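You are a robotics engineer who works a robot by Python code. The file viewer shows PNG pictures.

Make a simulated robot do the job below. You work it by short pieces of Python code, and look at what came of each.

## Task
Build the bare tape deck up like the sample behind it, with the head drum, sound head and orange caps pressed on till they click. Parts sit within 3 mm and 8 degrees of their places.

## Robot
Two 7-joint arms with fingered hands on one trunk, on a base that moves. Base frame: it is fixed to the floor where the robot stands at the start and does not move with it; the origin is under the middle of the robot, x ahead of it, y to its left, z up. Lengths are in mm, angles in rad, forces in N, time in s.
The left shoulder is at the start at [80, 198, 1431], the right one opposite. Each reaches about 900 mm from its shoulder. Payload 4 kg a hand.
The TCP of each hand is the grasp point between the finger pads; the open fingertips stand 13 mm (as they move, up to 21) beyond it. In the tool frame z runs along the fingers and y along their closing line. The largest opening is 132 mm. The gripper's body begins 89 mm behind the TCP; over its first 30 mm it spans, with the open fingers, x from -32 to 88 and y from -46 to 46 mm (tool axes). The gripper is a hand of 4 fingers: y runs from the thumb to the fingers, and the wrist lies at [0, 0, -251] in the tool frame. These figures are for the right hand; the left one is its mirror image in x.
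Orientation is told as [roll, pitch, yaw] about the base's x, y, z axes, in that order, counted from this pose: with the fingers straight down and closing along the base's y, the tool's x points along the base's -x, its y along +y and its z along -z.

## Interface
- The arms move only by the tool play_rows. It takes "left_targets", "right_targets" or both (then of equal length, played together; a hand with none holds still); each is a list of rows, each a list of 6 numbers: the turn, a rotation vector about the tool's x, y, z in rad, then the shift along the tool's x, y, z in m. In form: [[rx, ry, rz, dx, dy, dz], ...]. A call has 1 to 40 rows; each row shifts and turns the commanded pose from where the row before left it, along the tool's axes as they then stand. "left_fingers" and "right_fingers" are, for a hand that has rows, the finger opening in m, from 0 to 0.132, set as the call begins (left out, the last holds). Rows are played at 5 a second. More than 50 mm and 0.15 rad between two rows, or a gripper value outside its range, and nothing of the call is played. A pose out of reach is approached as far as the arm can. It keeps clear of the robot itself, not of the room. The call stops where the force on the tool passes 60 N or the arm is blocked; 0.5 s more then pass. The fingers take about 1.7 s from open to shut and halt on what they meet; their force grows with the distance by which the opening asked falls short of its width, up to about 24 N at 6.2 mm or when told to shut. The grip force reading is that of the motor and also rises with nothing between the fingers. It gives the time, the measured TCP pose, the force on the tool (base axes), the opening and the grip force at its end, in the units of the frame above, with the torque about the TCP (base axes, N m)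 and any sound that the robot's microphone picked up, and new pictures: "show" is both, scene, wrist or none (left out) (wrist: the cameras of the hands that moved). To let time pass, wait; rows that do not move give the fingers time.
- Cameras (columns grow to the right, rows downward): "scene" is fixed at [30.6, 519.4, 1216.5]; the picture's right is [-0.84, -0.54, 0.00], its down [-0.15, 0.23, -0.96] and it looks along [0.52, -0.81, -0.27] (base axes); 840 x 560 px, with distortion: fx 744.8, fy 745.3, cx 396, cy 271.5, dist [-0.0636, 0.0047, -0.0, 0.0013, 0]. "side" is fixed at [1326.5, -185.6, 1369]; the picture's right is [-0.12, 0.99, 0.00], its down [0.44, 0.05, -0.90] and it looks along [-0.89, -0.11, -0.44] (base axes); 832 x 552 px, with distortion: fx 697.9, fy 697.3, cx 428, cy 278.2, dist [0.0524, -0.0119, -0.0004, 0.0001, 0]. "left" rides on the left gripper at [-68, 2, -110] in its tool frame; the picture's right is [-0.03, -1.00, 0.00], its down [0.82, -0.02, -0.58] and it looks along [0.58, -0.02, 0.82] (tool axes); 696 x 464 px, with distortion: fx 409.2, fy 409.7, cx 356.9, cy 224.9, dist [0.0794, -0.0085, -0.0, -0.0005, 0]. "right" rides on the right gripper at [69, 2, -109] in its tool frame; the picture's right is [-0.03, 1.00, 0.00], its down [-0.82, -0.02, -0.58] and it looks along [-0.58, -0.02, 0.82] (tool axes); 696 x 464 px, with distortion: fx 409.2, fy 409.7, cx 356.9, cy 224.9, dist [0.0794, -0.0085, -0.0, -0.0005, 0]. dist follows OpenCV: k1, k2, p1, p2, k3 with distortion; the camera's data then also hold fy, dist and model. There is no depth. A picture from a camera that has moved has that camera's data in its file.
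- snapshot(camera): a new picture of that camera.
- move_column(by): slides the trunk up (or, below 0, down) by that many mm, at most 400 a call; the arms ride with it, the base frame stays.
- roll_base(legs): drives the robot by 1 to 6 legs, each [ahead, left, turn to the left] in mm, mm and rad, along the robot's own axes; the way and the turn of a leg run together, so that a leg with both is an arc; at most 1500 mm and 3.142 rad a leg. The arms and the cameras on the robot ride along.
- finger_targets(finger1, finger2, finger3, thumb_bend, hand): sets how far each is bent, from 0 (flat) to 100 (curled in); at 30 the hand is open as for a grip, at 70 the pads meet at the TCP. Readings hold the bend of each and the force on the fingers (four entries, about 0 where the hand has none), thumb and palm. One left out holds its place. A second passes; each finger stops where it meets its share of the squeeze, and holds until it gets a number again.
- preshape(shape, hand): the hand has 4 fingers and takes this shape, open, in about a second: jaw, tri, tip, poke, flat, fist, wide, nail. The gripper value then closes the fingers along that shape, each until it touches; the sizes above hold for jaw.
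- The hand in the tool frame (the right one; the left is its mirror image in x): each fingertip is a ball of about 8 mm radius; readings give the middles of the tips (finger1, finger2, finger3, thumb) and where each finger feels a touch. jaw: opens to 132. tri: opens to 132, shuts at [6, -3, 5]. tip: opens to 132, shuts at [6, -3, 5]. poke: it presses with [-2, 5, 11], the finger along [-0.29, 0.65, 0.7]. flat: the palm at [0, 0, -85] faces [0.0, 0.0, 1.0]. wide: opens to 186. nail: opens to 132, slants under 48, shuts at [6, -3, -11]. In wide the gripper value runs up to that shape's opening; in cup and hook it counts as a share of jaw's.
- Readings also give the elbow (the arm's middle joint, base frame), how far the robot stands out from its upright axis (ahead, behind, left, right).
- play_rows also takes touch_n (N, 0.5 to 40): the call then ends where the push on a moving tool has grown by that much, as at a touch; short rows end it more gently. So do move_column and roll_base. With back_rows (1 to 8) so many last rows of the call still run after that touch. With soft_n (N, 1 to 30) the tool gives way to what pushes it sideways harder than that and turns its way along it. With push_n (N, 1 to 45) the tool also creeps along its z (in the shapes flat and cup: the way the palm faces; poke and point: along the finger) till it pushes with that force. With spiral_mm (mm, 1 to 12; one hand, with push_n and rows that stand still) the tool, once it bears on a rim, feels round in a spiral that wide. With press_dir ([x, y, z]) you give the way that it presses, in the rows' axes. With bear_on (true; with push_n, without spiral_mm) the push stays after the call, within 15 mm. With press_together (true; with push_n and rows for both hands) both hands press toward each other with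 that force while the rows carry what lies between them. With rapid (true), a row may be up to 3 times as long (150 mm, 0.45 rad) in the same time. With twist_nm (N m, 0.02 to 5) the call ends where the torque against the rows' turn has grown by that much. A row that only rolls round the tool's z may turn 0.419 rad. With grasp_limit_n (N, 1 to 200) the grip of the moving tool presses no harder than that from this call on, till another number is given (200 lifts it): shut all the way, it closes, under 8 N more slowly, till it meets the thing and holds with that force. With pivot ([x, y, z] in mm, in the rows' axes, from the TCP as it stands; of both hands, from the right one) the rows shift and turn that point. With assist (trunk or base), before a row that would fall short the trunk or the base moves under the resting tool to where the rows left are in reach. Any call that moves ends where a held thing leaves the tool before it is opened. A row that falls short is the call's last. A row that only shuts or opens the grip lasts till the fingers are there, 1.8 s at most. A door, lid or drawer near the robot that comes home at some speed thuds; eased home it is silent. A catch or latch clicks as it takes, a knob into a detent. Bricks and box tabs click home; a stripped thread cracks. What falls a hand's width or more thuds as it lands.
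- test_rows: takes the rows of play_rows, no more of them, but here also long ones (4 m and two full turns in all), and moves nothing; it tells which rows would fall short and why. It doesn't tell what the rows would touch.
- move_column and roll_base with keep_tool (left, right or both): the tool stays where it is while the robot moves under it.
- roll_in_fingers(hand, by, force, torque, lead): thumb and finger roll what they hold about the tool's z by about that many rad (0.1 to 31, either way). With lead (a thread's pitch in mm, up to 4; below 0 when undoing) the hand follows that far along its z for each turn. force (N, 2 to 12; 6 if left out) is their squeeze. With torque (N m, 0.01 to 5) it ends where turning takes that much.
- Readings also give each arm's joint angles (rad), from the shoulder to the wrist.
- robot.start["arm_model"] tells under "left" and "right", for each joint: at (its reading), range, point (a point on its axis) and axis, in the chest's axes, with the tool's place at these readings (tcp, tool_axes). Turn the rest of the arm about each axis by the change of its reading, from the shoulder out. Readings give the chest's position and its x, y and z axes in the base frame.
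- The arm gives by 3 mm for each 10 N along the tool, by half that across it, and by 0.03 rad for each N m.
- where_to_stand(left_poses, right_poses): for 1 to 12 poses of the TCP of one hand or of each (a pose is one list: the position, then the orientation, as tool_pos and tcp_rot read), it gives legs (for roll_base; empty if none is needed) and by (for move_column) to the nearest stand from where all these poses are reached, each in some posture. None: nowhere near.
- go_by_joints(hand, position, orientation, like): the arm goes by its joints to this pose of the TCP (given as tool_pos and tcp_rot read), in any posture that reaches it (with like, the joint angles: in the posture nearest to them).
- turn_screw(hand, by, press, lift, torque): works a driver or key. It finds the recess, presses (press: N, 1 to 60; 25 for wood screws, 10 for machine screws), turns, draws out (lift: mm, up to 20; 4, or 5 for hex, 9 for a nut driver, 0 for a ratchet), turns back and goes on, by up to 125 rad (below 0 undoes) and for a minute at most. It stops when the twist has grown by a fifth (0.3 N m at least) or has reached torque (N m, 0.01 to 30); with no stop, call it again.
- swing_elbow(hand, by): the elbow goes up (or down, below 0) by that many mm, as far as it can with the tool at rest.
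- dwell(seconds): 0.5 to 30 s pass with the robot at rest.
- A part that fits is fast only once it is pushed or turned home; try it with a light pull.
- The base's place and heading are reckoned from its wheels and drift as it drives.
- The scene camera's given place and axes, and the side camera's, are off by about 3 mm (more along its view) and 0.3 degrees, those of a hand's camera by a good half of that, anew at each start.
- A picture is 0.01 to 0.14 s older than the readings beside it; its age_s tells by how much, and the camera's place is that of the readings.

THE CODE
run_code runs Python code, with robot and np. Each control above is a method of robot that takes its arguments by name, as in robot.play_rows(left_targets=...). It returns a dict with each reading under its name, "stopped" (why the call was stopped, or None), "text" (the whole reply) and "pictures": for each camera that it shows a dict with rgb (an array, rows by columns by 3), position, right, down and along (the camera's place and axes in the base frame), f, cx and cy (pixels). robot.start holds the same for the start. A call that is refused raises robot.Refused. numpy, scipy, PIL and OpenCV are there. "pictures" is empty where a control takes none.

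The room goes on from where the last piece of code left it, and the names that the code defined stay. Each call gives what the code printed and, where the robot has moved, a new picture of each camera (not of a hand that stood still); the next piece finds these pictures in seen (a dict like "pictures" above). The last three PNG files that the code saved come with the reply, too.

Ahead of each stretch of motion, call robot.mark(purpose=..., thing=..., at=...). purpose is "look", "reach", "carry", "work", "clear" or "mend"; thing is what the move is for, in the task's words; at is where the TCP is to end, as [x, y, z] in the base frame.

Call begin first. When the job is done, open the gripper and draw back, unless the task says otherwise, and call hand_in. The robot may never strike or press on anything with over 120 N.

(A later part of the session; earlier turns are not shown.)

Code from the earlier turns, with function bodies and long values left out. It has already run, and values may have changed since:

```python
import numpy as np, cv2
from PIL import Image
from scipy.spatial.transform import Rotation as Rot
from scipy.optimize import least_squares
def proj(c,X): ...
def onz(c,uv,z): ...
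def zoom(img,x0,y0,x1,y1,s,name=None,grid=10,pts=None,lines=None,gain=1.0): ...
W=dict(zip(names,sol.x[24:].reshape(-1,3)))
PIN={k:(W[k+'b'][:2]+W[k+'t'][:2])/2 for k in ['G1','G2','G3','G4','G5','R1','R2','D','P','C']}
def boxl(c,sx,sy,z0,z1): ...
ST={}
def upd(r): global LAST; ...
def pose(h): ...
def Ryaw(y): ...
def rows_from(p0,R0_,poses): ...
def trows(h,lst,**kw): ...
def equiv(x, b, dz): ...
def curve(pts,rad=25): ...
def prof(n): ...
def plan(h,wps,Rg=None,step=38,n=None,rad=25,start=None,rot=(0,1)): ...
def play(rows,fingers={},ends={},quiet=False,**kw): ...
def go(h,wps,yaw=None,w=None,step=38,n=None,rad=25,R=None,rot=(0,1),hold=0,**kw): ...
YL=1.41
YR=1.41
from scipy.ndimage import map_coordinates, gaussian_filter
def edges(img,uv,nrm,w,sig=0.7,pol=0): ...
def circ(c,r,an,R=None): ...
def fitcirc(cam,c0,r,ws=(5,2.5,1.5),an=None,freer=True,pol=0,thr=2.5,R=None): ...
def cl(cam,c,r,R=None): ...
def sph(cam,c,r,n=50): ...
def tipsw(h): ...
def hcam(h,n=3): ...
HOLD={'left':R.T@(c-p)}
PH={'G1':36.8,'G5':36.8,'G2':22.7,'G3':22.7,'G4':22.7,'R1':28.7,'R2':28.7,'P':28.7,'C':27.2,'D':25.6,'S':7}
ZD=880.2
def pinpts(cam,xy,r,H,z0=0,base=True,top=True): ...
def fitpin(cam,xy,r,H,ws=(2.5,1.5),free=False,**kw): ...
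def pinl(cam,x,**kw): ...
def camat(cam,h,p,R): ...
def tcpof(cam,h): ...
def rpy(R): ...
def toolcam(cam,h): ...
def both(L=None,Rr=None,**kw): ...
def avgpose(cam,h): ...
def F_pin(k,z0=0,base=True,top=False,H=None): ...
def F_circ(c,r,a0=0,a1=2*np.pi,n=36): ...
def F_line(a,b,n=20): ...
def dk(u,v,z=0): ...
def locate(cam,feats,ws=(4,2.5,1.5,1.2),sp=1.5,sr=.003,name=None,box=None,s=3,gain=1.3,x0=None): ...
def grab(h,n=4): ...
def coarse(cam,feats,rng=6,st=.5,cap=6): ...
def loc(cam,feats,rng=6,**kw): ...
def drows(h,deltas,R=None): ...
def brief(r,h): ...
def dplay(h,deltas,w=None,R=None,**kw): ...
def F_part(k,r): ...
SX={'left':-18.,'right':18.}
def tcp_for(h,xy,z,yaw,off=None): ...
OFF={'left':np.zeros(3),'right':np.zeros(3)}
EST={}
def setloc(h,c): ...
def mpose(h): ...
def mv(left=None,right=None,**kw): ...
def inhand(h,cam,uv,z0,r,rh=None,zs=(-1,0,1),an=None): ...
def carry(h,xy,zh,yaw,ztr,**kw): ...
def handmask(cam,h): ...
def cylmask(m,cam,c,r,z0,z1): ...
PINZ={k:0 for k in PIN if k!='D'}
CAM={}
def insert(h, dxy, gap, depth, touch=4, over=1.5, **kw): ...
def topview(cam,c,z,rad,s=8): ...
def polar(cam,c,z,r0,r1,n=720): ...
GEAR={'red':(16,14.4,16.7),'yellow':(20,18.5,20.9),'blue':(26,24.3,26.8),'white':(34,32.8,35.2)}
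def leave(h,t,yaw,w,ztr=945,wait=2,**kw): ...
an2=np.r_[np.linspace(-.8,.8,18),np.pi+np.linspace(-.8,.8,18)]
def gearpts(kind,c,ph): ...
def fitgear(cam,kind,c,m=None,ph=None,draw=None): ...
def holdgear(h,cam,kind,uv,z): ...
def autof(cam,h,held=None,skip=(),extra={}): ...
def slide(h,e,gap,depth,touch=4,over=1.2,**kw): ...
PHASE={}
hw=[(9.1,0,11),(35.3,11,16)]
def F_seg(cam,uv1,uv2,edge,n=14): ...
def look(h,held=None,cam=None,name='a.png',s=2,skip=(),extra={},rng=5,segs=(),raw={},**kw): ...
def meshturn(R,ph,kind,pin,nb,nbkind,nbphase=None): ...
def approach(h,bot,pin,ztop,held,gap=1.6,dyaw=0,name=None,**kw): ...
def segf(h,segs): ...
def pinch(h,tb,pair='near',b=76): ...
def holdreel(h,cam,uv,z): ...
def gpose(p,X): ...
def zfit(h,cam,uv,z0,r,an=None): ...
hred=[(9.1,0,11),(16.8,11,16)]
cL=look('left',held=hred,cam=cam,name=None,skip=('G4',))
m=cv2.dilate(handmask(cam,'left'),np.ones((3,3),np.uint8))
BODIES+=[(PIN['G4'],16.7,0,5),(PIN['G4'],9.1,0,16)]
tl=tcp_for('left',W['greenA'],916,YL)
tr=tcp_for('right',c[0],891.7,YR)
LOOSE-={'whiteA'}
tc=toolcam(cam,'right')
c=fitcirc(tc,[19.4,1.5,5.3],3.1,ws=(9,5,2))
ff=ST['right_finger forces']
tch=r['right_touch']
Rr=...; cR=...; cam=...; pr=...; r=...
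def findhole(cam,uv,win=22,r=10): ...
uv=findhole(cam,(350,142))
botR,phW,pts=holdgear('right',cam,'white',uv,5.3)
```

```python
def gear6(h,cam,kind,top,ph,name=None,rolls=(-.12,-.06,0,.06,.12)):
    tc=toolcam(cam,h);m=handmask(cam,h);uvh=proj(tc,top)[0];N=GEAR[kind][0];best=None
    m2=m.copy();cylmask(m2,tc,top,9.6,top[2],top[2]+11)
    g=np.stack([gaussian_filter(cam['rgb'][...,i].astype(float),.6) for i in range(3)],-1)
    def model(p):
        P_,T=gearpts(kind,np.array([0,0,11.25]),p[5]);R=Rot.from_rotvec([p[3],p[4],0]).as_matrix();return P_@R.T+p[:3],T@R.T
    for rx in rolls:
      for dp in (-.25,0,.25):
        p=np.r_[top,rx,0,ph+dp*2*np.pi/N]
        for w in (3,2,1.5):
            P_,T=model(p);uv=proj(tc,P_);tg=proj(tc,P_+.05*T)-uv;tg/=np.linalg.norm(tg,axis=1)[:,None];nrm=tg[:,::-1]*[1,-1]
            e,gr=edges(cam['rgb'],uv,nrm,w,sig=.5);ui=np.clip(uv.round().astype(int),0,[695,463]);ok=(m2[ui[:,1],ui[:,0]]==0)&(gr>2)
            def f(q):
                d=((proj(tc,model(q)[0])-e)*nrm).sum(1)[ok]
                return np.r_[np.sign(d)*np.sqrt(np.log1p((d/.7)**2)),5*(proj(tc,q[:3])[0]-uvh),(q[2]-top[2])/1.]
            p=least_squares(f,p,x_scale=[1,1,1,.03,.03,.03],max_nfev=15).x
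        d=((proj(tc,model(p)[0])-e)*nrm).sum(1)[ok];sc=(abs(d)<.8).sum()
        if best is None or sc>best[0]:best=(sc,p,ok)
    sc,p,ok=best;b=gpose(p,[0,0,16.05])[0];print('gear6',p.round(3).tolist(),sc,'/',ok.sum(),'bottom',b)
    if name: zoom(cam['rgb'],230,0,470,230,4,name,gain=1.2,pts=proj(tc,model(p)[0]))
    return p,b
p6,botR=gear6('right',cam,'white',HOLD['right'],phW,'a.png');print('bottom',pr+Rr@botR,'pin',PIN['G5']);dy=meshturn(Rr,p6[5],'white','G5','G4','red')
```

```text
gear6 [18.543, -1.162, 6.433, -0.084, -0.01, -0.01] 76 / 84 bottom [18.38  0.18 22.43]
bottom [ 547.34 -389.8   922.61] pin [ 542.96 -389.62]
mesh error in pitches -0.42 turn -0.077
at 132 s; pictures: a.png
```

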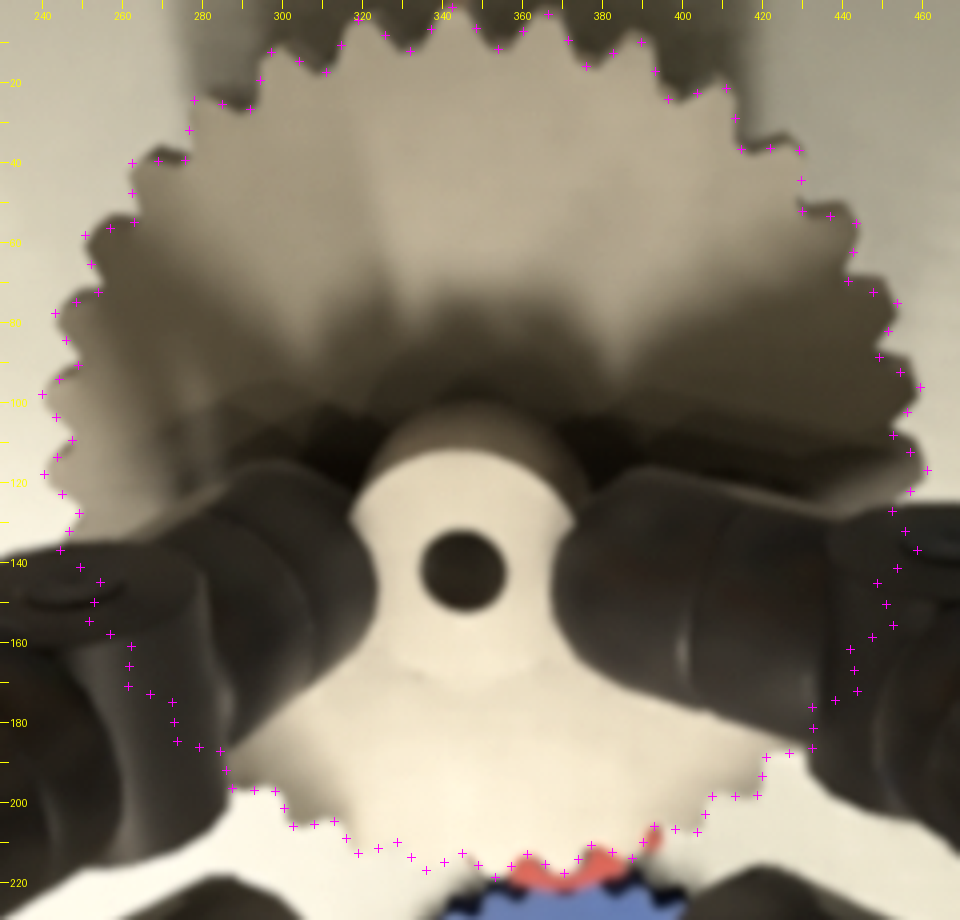

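```python
def approach(h,bot,pin,ztop,held,gap=1.6,dyaw=0,tilt=None,name=None,n=3,**kw):
    p,R=mpose(h);b=p+R@bot;d=np.r_[np.array(pin)-b[:2],ztop+gap-b[2]]
    Rg=Rot.from_euler('z',dyaw).as_matrix()@R if tilt is None else Ryaw(rpy(R)[2]+dyaw)@Rot.from_rotvec([tilt[0],tilt[1],0]).as_matrix().T
    t=b+d-Rg@bot
    r=mv(**{h:dict(wps=[t],R=Rg,n=n)})
    look(h,held=held,name=name,rng=3,**kw);p,R=EST[h];b=p+R@bot;e=np.array(pin)-b[:2];print('left to correct',e,'gap',round(b[2]-ztop,1));return e,b[2]-ztop
HOLD['right']=p6[:3]
robot.mark(purpose='carry',thing='white reel gear',at=[552,-372,903])
e,g=approach('right',botR,PIN['G5'],ZD+37.3,hw,gap=2.2,dyaw=dy,tilt=(-.075,0),n=4)
p6,botR=gear6('right',CAM['right'],'white',fitcirc(toolcam(CAM['right'],'right'),p6[:3],3.2)[0],p6[5],rolls=(-.1,-.06));pr,Rr=EST['right'];b=pr+Rr@botR;e=PIN['G5']-b[:2];g=b[2]-ZD-37.3;print(e,g);meshturn(Rr,p6[5],'white','G5','G4','red')
if np.linalg.norm(e)<1.8: r=slide('right',e*.75,g,37.3)
```

```text
right t 133.2 stopped: None tool_pos=[550.8, -369.8, 942.0] contact_force=[-0.7, -0.2, -0.7] ft_torque=[0.01, -0.01, 0.02] width=13.2 grasp_force=5.7 finger forces=[6.0, 0.0, 0.0, 0.0, 6.1, 0.0]
  >> right_touch [[17.3, 7.5, 3.1], None, None, [19.0, -8.9, 4.9]]
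   tips [[17.9, 12.7, 2.5], [-18.0, 23.5, 5.1], [-18.4, -23.6, 4.6], [18.1, -15.3, 5.7]] read+off-aim [-0.24  1.18  1.87] j [-0.34  0.09  0.53  1.34  2.19  2.42 -0.59]
coarse [-0.5 -1.5  0. ]
locate [ 0.08 -1.65 -0.59] [2.04 0.12 1.33] {'G1': '4/8', 'G2': '4/8', 'G3': '3/8', 'R1': '46/57', 'P': '0/8', 'C': '23/31', 'S': '8/21', 'eF': '0/5', 'eL': '2/19'}
right TCP in map [ 546.53 -371.02  943.28] rpy mrad [ -72.   -5. 1292.] map-read [-4.27 -1.22  1.28]
left to correct [ 0.09 -0.64] gap 3.3
gear6 [18.447, -1.15, 6.668, -0.087, -0.009, -0.011] 83 / 85 bottom [18.31  0.25 22.66]
[ 0.12 -0.72] 3.081730638031061
mesh error in pitches -0.00 turn -0.000
t 134.7 stopped: stopped in row 5 (right hand): the force on the tool changed by as much as was asked; the commanded pose now lies on the row's line, as far along as the tool got tool_pos=[548.2, -368.4, 937.1] contact_force=[0.0, 0.0, -0.1] ft_torque=[-0.01, -0.01, 0.01] width=13.5 grasp_force=4.7 finger forces=[5.0, 0.0, 0.1, 0.0, 5.0, 0.0]
  >> right_touch [[17.9, 4.0, 1.8], None, None, [19.0, -12.2, 5.5]]
  >> stopped in row 5 (right hand) the force on the tool changed by as much as was asked; the commanded pose now lies on the row's line, as far along as the tool got
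went down 4.9 of 40.4 rows 14
at 135 s; pictures: scene, right, side
```

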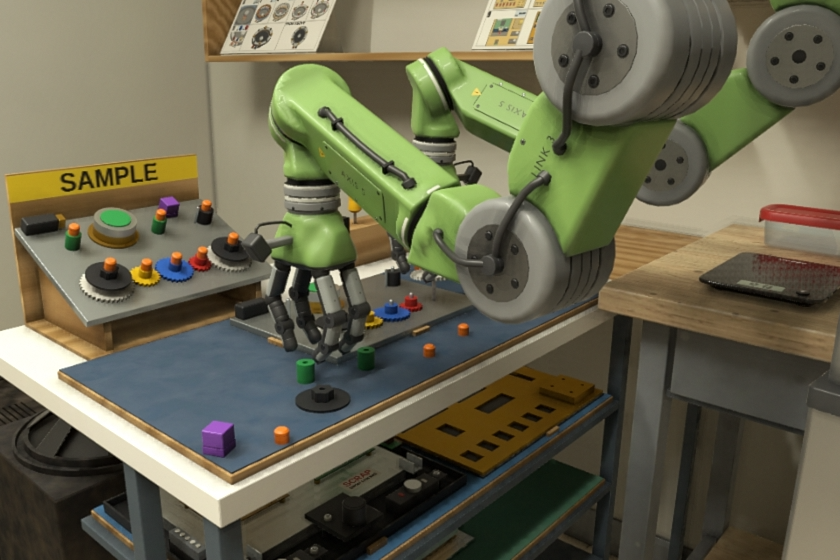

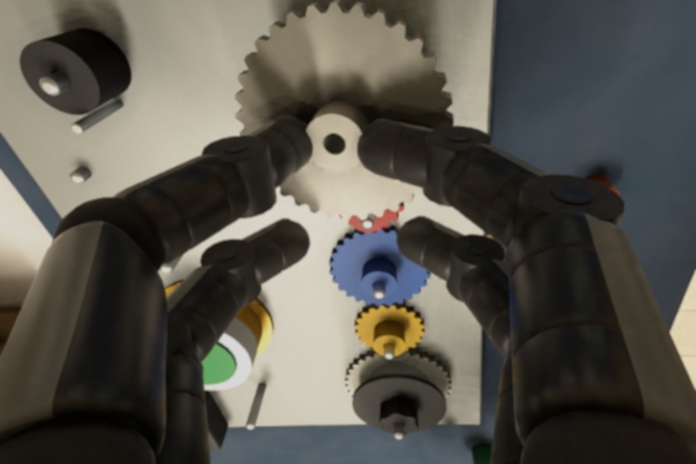

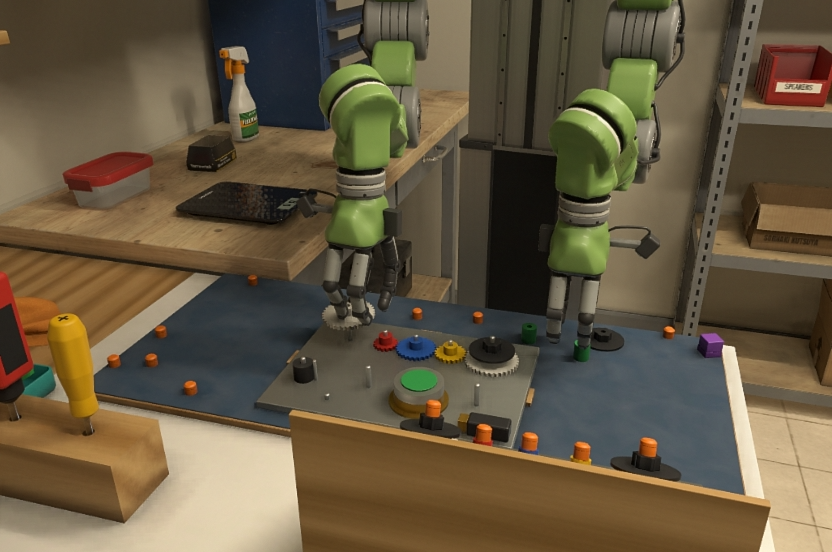

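```python
cam=grab('right');tc=toolcam(cam,'right');uv=findhole(cam,(335,143));top=fitcirc(tc,onz(tc,uv,5.5),3.2)[0];HOLD['right']=top
p6,botR=gear6('right',cam,'white',top,p6[5],'b.png',rolls=(-.25,-.18,-.12,-.06))
cR=look('right',held=hw,cam=cam);pr,Rr=EST['right'];print('bottom',pr+Rr@botR,'top',pr+Rr@p6[:3],'pin',PIN['G5'],ZD+37.3);meshturn(Rr,p6[5],'white','G5','G4','red')
```

```text
gear6 [18.488, -4.557, 5.869, -0.16, -0.004, -0.007] 83 / 87 bottom [18.42 -2.01 21.72]
coarse [-0.5 -1.   0. ]
locate [ 0.46 -1.43 -1.51] [1.48 1.68 2.77] {'G1': '4/8', 'G2': '4/8', 'G3': '4/8', 'R1': '56/57', 'P': '2/8', 'C': '21/31', 'S': '17/21', 'eL': '15/17'}
right TCP in map [ 545.33 -370.89  937.22] rpy mrad [ -72.   -3. 1293.] map-read [-2.87 -2.49  0.12]
bottom [ 543.73 -389.53  915.65] top [ 545.04 -390.02  931.64] pin [ 542.96 -389.62] 917.5
mesh error in pitches 0.01 turn 0.002
at 135 s; pictures: b.png, a.png
```

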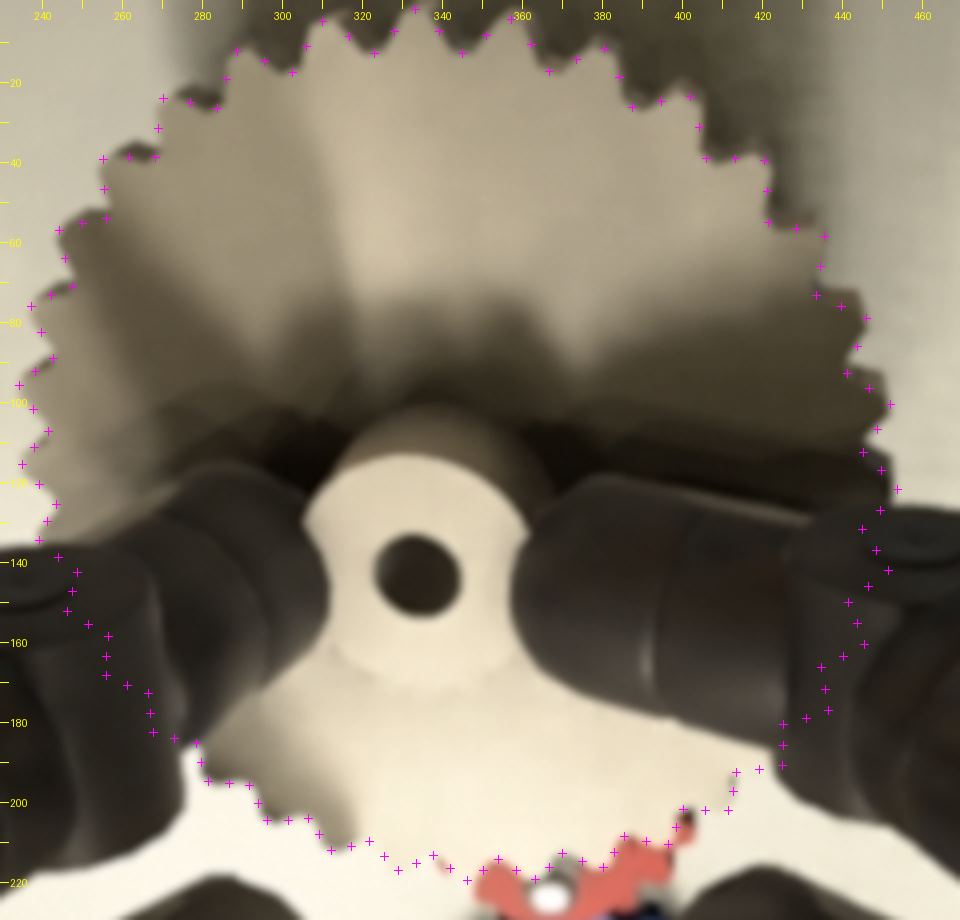

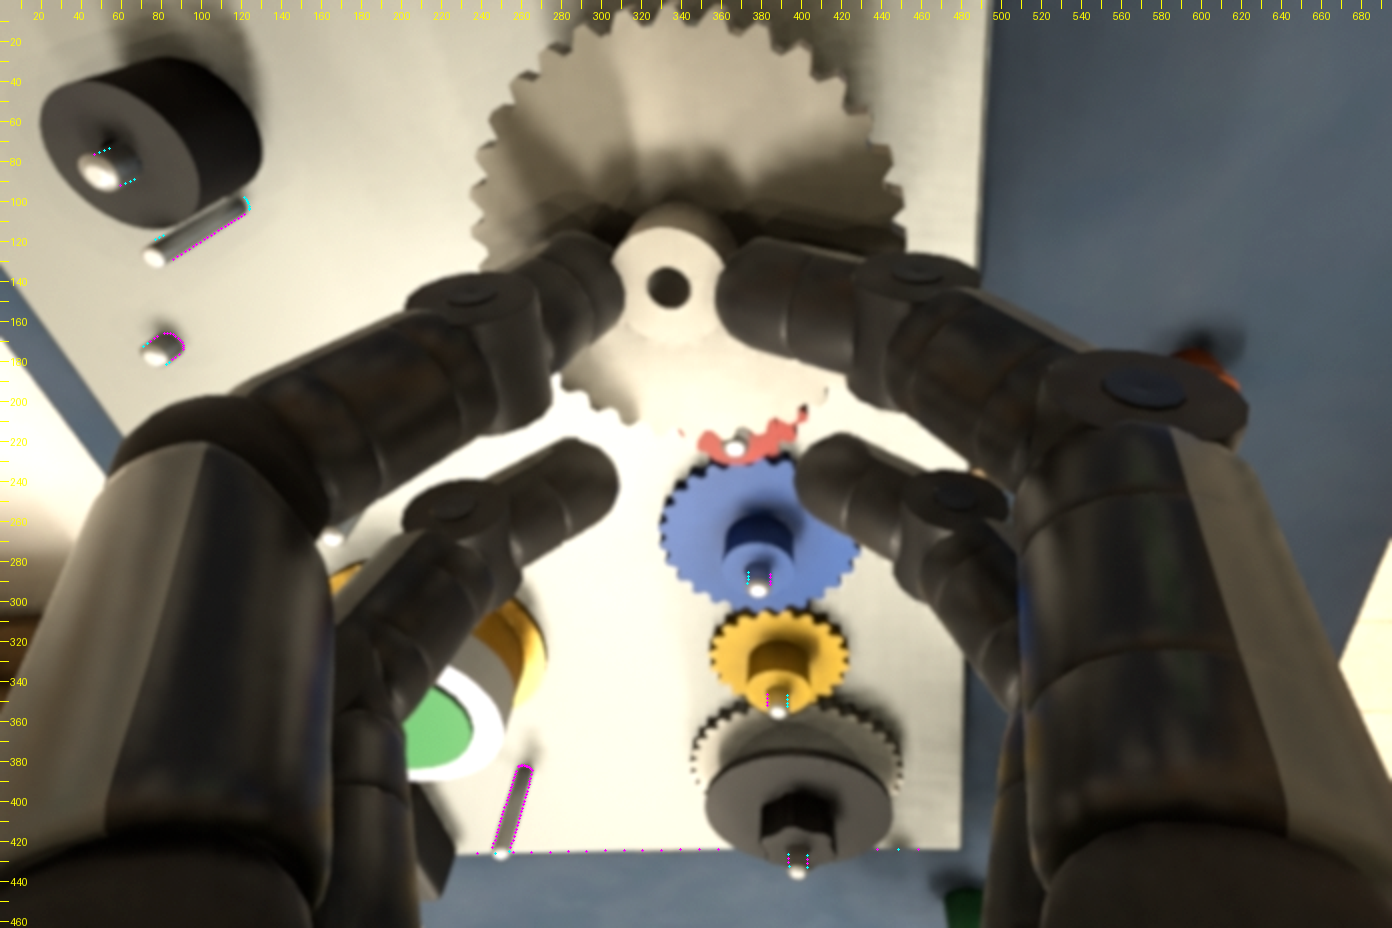

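```python
robot.mark(purpose='carry',thing='white reel gear',at=[547,-368,902])
z0=pose('right')[0][2]
r=dplay('right',[[-.4,.1,-1.5],[-.4,.1,-2.5],[-.3,.1,-3.5]]+[[0,0,-3.75]]*7+[[0,0,-1.5]]*2,R=Rr,touch_n=5);EST.pop('right',None);print(z0-pose('right')[0][2])
```

```text
t 137.6 stopped: None tool_pos=[548.9, -369.3, 900.2] contact_force=[1.2, -0.3, 0.1] ft_torque=[-0.01, -0.03, 0.03] width=12.6 grasp_force=8.4 finger forces=[7.1, 0.0, 0.0, 0.0, 9.6, 0.1]
  >> right_touch [[18.2, 6.7, 2.1], None, None, [17.4, -11.0, 5.7]]
36.89999999999998
at 138 s; pictures: scene, right, side
```

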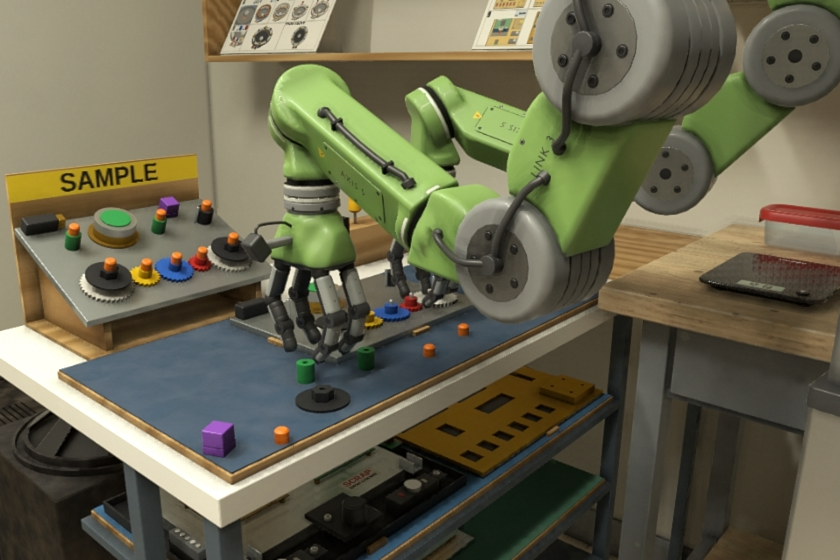

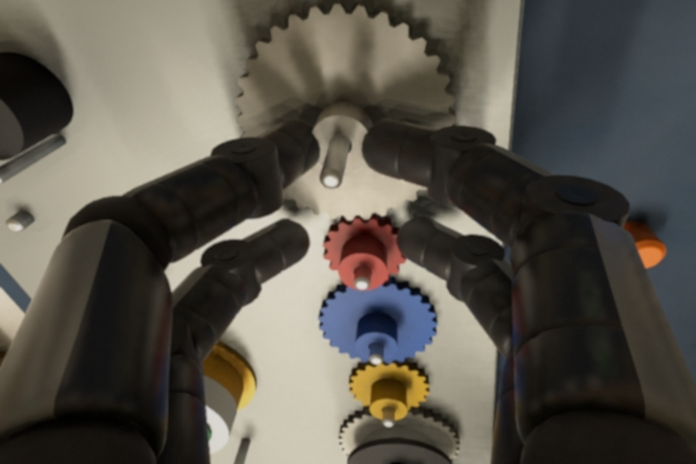

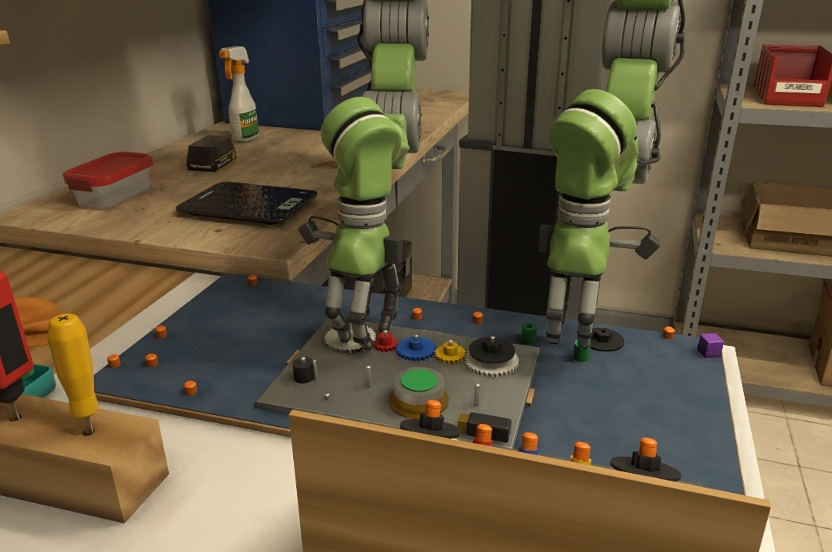

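```python
PINZ['G5']=16;BODIES+=[(PIN['G5'],35.2,0,5),(PIN['G5'],9.1,0,16)]
cL=look('left',name=None);c=fitcirc(cL,W['greenA'],3.25,ws=(5,3,1.5));print(c,fitcirc(cL,c[0],10.04,ws=(2,1.5)));W['greenA']=c[0]
cB=fitcirc(cL,W['reelB'],3.45,ws=(3,1.5))[0];a,rs,an=polar(cL,cB,cB[2],8,15,720);Image.fromarray(np.clip(a*2.5,0,255).astype(np.uint8)).resize((1440,210)).save('a.png')
FARX={'left':[18,0],'right':[-18,0]}
tl=tcp_for('left',c[0],892.5,YL);tr=tcp_for('right',W['cap8'],906,YR,off=FARX['right'])
robot.mark(purpose='clear',thing='white reel gear',at=tr.round().tolist())
r=mv(left=dict(wps=[tl+[0,0,12],tl],yaw=YL,step=7,rad=6,wait=6),right=leave('right',tr,YR,30,ztr=942),grasp_limit_n=14)
cam=grab('left');tc=toolcam(cam,'left');c=fitcirc(tc,onz(tc,findhole(cam,(360,145)),.2),3.3);print('green in tool',c,zfit('left',cam,proj(tc,c[0])[0],.2,10.05))
```

```text
coarse [-1.   1.5  0. ]
locate [-0.41  1.75  0.72] [-0.22 -0.09 -0.22] {'G2': '2/8', 'greenB': '24/24', 'greenA': '6/24', 'reelB': '13/24', 'eN': '0/18'}
left TCP in map [528.3  -97.69 914.87] rpy mrad [   6.   -1. 1405.] map-read [-3.4   2.31  0.37]
(array([532.83, -83.24, 892.2 ]), np.float64(3.3737280293593477), 72, 72) (array([532.83, -83.24, 892.2 ]), np.float64(10.101974743219804), 70, 72)
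left t 141.2 stopped: None tool_pos=[532.9, -102.6, 891.4] contact_force=[0.3, 0.1, 0.9] ft_torque=[0.0, -0.01, 0.01] width=32.7 grasp_force=0.2 finger forces=[0.1, 0.0, 0.0, 0.0, 0.1, 0.0]
   tips [[-18.3, 22.5, 5.2], [18.2, 23.9, 5.0], [18.7, -23.5, 5.0], [-18.7, -24.5, 5.3]] read+off-aim [-0.45  0.72 -0.73] j [ 0.01 -0.11  0.27  1.78  2.13  2.53 -0.9 ]
right t 141.2 stopped: None tool_pos=[666.4, -570.7, 907.3] contact_force=[-0.7, 0.1, 0.4] ft_torque=[0.02, 0.01, 0.01] width=29.5 grasp_force=0.0 finger forces=[0.0, 0.0, 0.1, 0.1, 0.0, 0.0]
   tips [[17.9, 22.9, 5.0], [-18.0, 23.5, 5.1], [-18.4, -23.6, 4.6], [19.3, -23.0, 5.3]] read+off-aim [-1.7   1.06  1.42] j [ 0.03  1.02 -0.05  0.47  2.61  1.72 -0.66]
green in tool (array([-18.47,  -0.31,   0.2 ]), np.float64(3.3845739813782583), 72, 72) [-19.    -0.28  -0.98  10.05  72.  ]
at 141 s; pictures: scene, right, left, side, a.png
```

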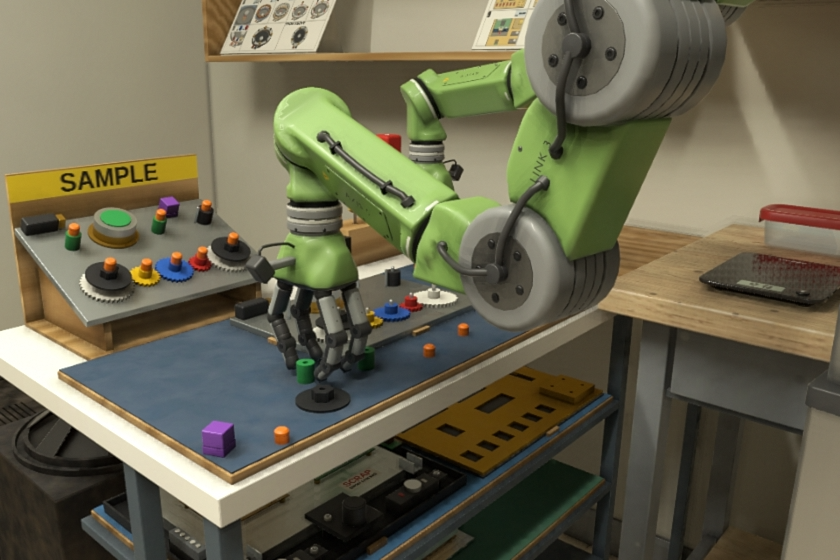

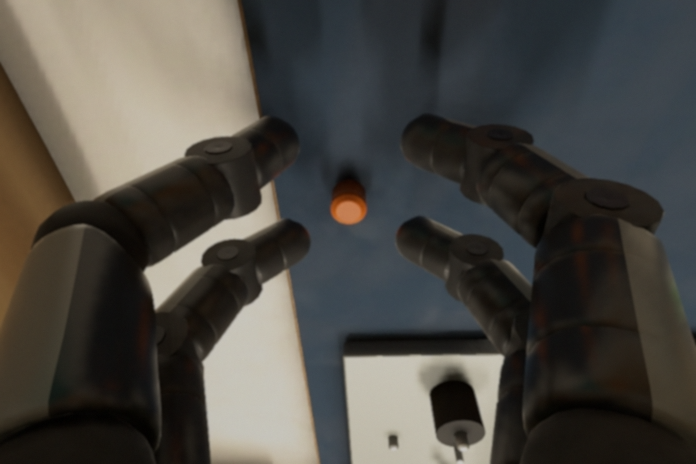

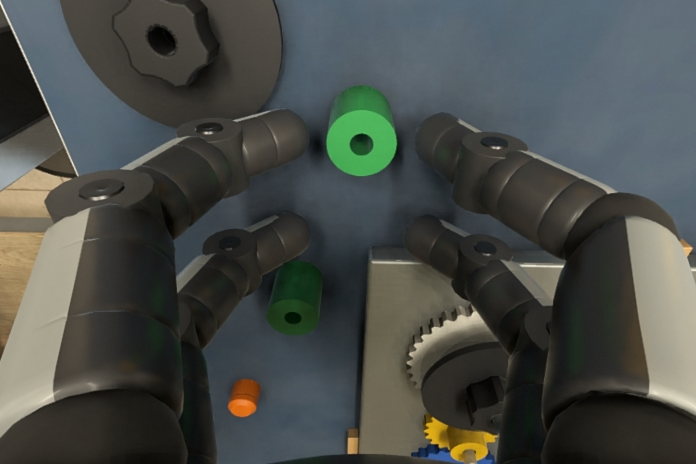

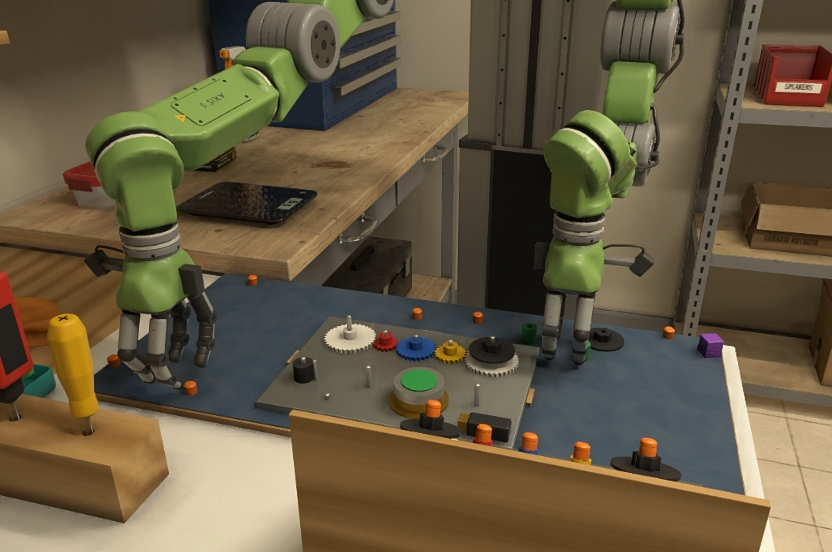

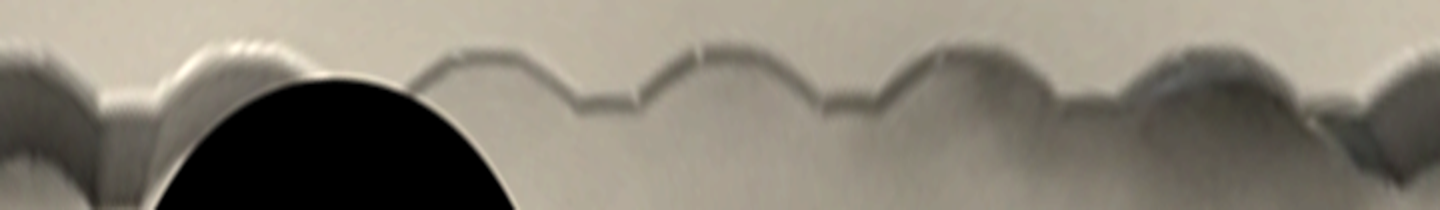

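```python
import inspect
print(SX,FARX,PIN,PH)
from PIL import Image
for c in ['scene','side','left']:
    Image.fromarray(robot.snapshot(camera=c)['pictures'][c]['rgb']).save(c+'.png')
```

```text
{'left': -18.0, 'right': 18.0} {'left': [18, 0], 'right': [-18, 0]} {'G1': array([ 573.1 , -199.02]), 'G2': array([ 565.13, -252.67]), 'G3': array([ 557.51, -298.45]), 'G4': array([ 550.94, -339.98]), 'G5': array([ 542.96, -389.62]), 'R1': array([ 666.82, -212.05]), 'R2': array([ 645.97, -343.3 ]), 'D': array([ 666.35, -279.25]), 'P': array([ 636.86, -425.02]), 'C': array([ 639.06, -410.48]), 'S': array([ 675.7, -386.5])} {'G1': 37.3, 'G5': 37.3, 'G2': 23.2, 'G3': 23.2, 'G4': 23.2, 'R1': 29.3, 'R2': 29.3, 'P': 29.3, 'C': 27.2, 'D': 26.2, 'S': 8}
at 141 s; pictures: scene.png, side.png, left.png
```

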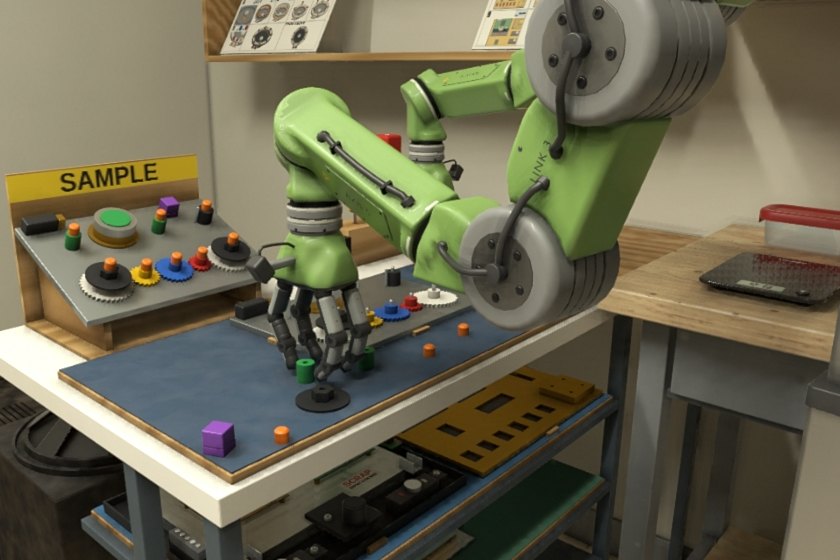

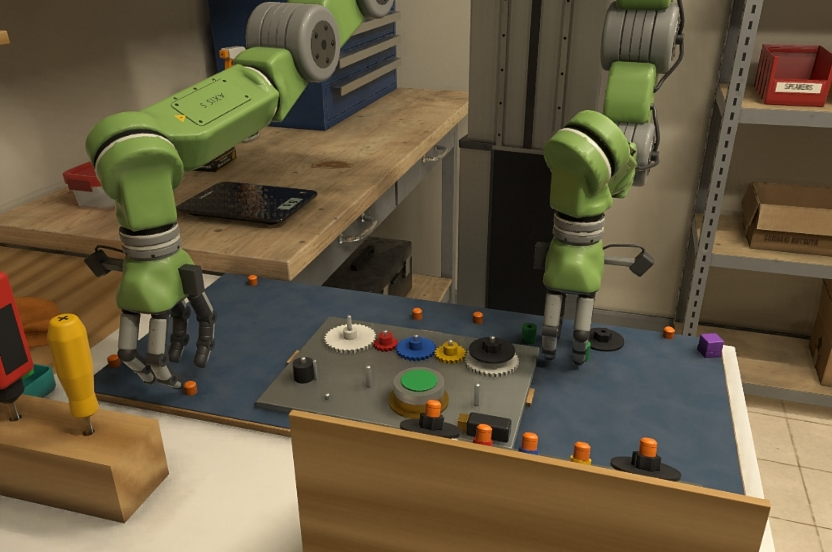

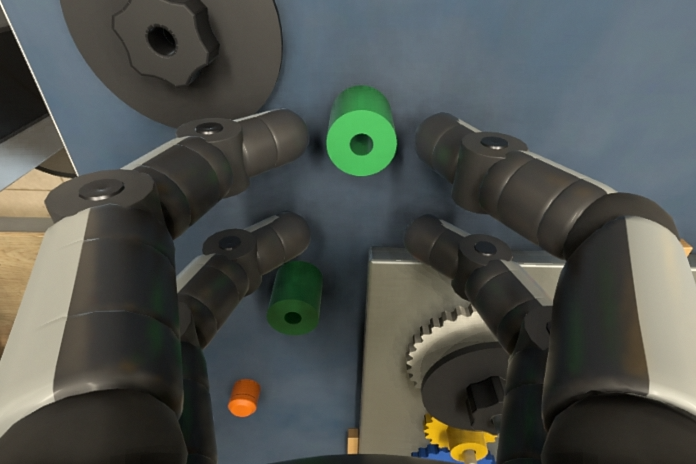

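```python
robot.mark(purpose='reach',thing='green roller',at=pose('left')[0].tolist())
r=mv(left=dict(w=0,hold=1))
print(ST['left_bend'])
cam=grab('left')
o=zfit('left',cam,(361,143),-1,10.05);print(o)
zoom(cam['rgb'],230,40,500,260,3,'a.png')
```

```text
left t 142.5 stopped: None tool_pos=[532.9, -102.6, 891.3] contact_force=[-0.5, -0.2, 0.1] ft_torque=[-0.03, -0.01, -0.01] width=12.5 grasp_force=0.1 finger forces=[0.1, 0.0, 0.1, 0.0, 0.2, 0.1]
  >> left_mean force [-0.07, 0.15, 0.12]
   tips [[-17.0, 17.3, 6.3], [18.1, 8.6, 4.8], [17.6, -10.8, 5.3], [-17.9, -17.2, 4.3]] read+off-aim [-0.45  0.72 -0.83] j [ 0.01 -0.11  0.27  1.78  2.13  2.53 -0.9 ]
[64.0, 69.0, 68.0, 65.0]
[-19.01  -0.17  -1.09  10.05  71.  ]
at 143 s; pictures: scene, left, side, a.png
```

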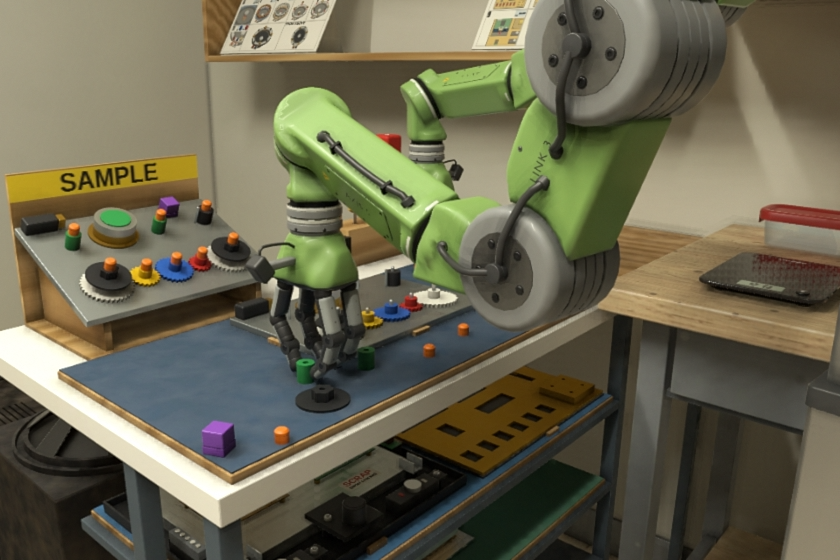

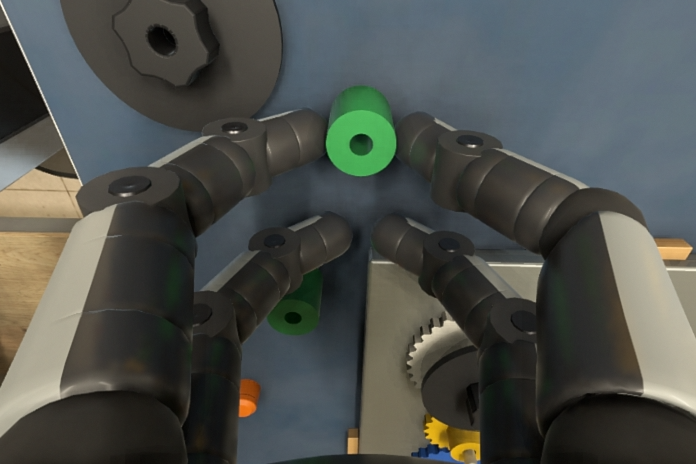

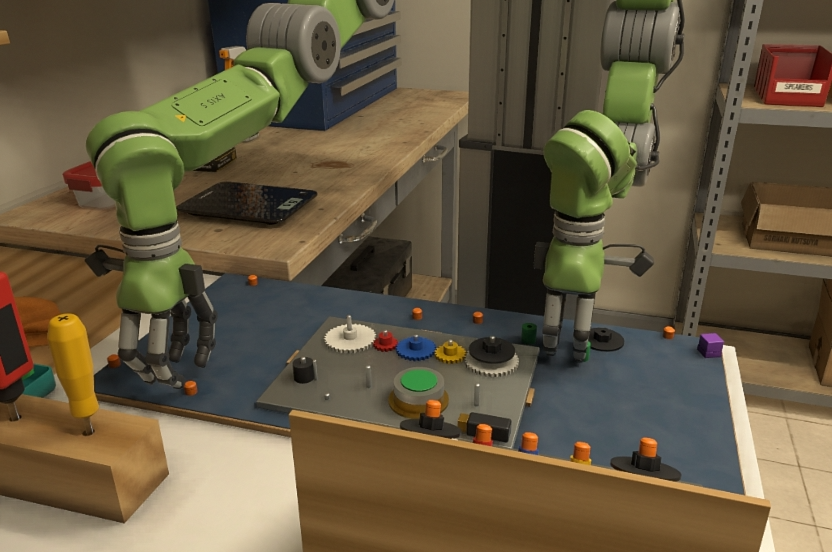

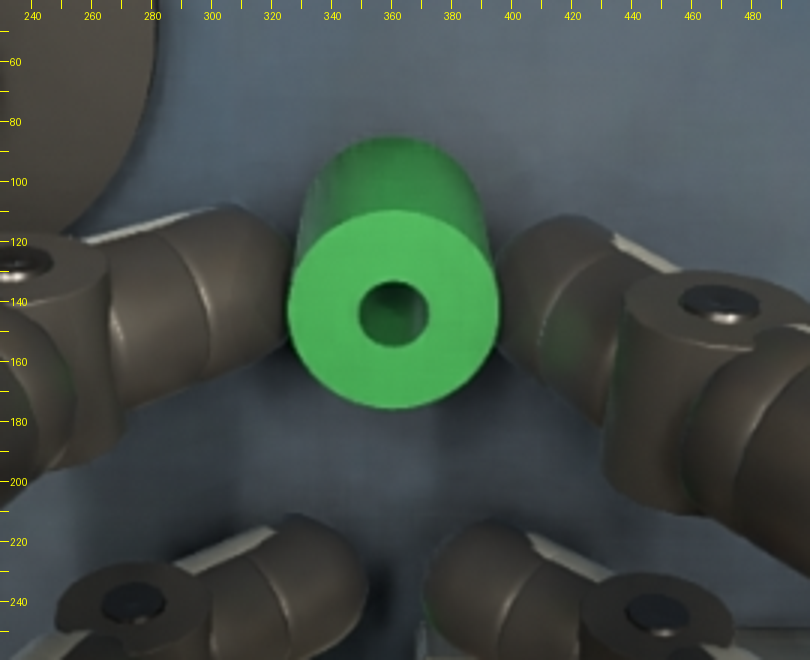

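```python
r=robot.snapshot(camera='left');print({k:v for k,v in r.items() if k not in('pictures','text')});print(r['text'][:1500])
```

```text
{'stopped': None, 'taken': ''}
taken
at 143 s; pictures: none, as the robot has not moved
```

```python
r=upd(robot.dwell(seconds=0.5));brief(r,'left');print(ST['left_fingertips'],ST['left_bend'])
cam=grab('left')
o=zfit('left',cam,(361,143),-1,10.05);print(o)
```

```text
t 143.0 stopped: None tool_pos=[532.9, -102.6, 891.3] contact_force=[0.6, 0.4, -0.3] ft_torque=[0.0, 0.0, 0.01] width=10.2 grasp_force=14.4 finger forces=[3.9, 0.0, 0.1, 0.0, 4.1, 0.0]
  >> left_mean force [-0.22, -0.24, 0.25]
  >> left_touch [[-19.5, 8.5, 5.0], None, None, [-18.3, -8.8, 4.9]]
[[-17.7, 15.1, 5.0], [18.0, 5.2, 5.7], [17.9, -6.9, 5.2], [-17.9, -15.1, 5.3]] [66.0, 71.0, 70.0, 65.0]
[-19.2   -0.05  -1.62  10.05  72.  ]
at 143 s; pictures: scene, side
```

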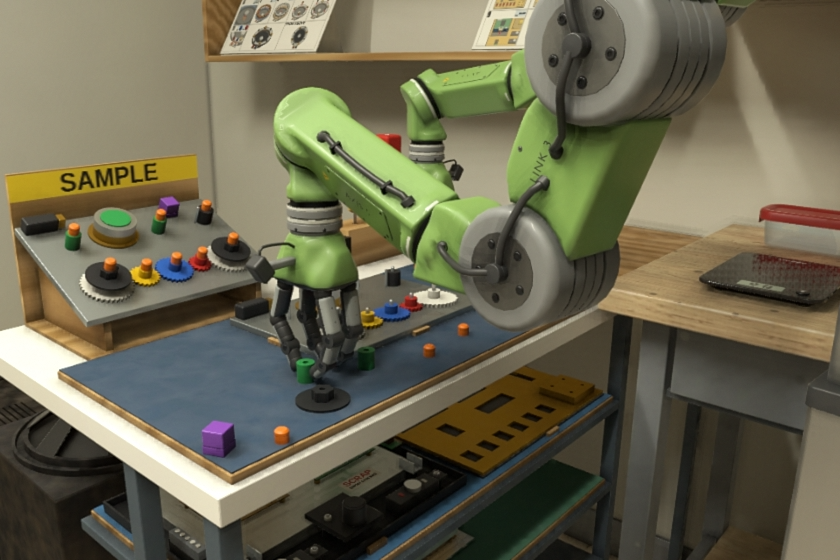

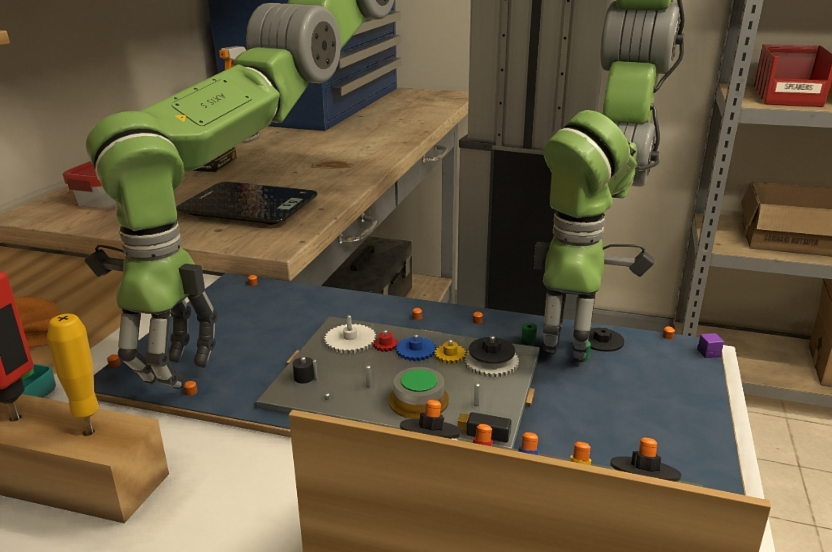

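```python
HOLD['left']=np.array([-19.2,-0.05,-1.6]);LOOSE-={'greenA'}
s,t=carry('left',PIN['R2'],ZD+29.3+6+20.6,1.41,951)
robot.mark(purpose='carry',thing='green roller',at=(t-OFF['left']).tolist())
r=mv(left=s)
cam=grab('left')
o=zfit('left',cam,(361,143),-1,10.05);print(o)
c=look('left',held=[(10.3,-1.6,20.6)],cam=cam,name='a.png')
```

```text
left t 146.5 stopped: None tool_pos=[646.9, -364.8, 936.2] contact_force=[0.4, 0.1, -0.6] ft_torque=[0.04, 0.0, 0.0] width=10.0 grasp_force=14.2 finger forces=[12.1, 0.0, 0.0, 0.0, 12.2, 0.0]
  >> left_touch [[-17.8, 9.1, 5.5], None, None, [-18.0, -9.1, 3.5]]
   tips [[-18.2, 14.1, 5.4], [17.3, 4.5, 3.5], [18.6, -7.0, 3.9], [-18.6, -14.3, 4.3]] read+off-aim [ 0.65 -0.24  0.47] j [-0.39  0.71  0.13  0.88  2.41  2.12 -0.22]
[-19.31  -0.22  -2.15  10.05  69.  ]
coarse [ 0.5 -2.5  0. ]
locate [ 0.95 -2.25  1.79] [-0.71 -0.03  0.14] {'G4': '4/8', 'R2': '7/7', 'P': '4/8'}
left TCP in map [ 644.33 -365.19  938.09] rpy mrad [  -0.   -1. 1413.] map-read [-2.57 -0.39  1.89]
at 147 s; pictures: scene, left, side, a.png
```

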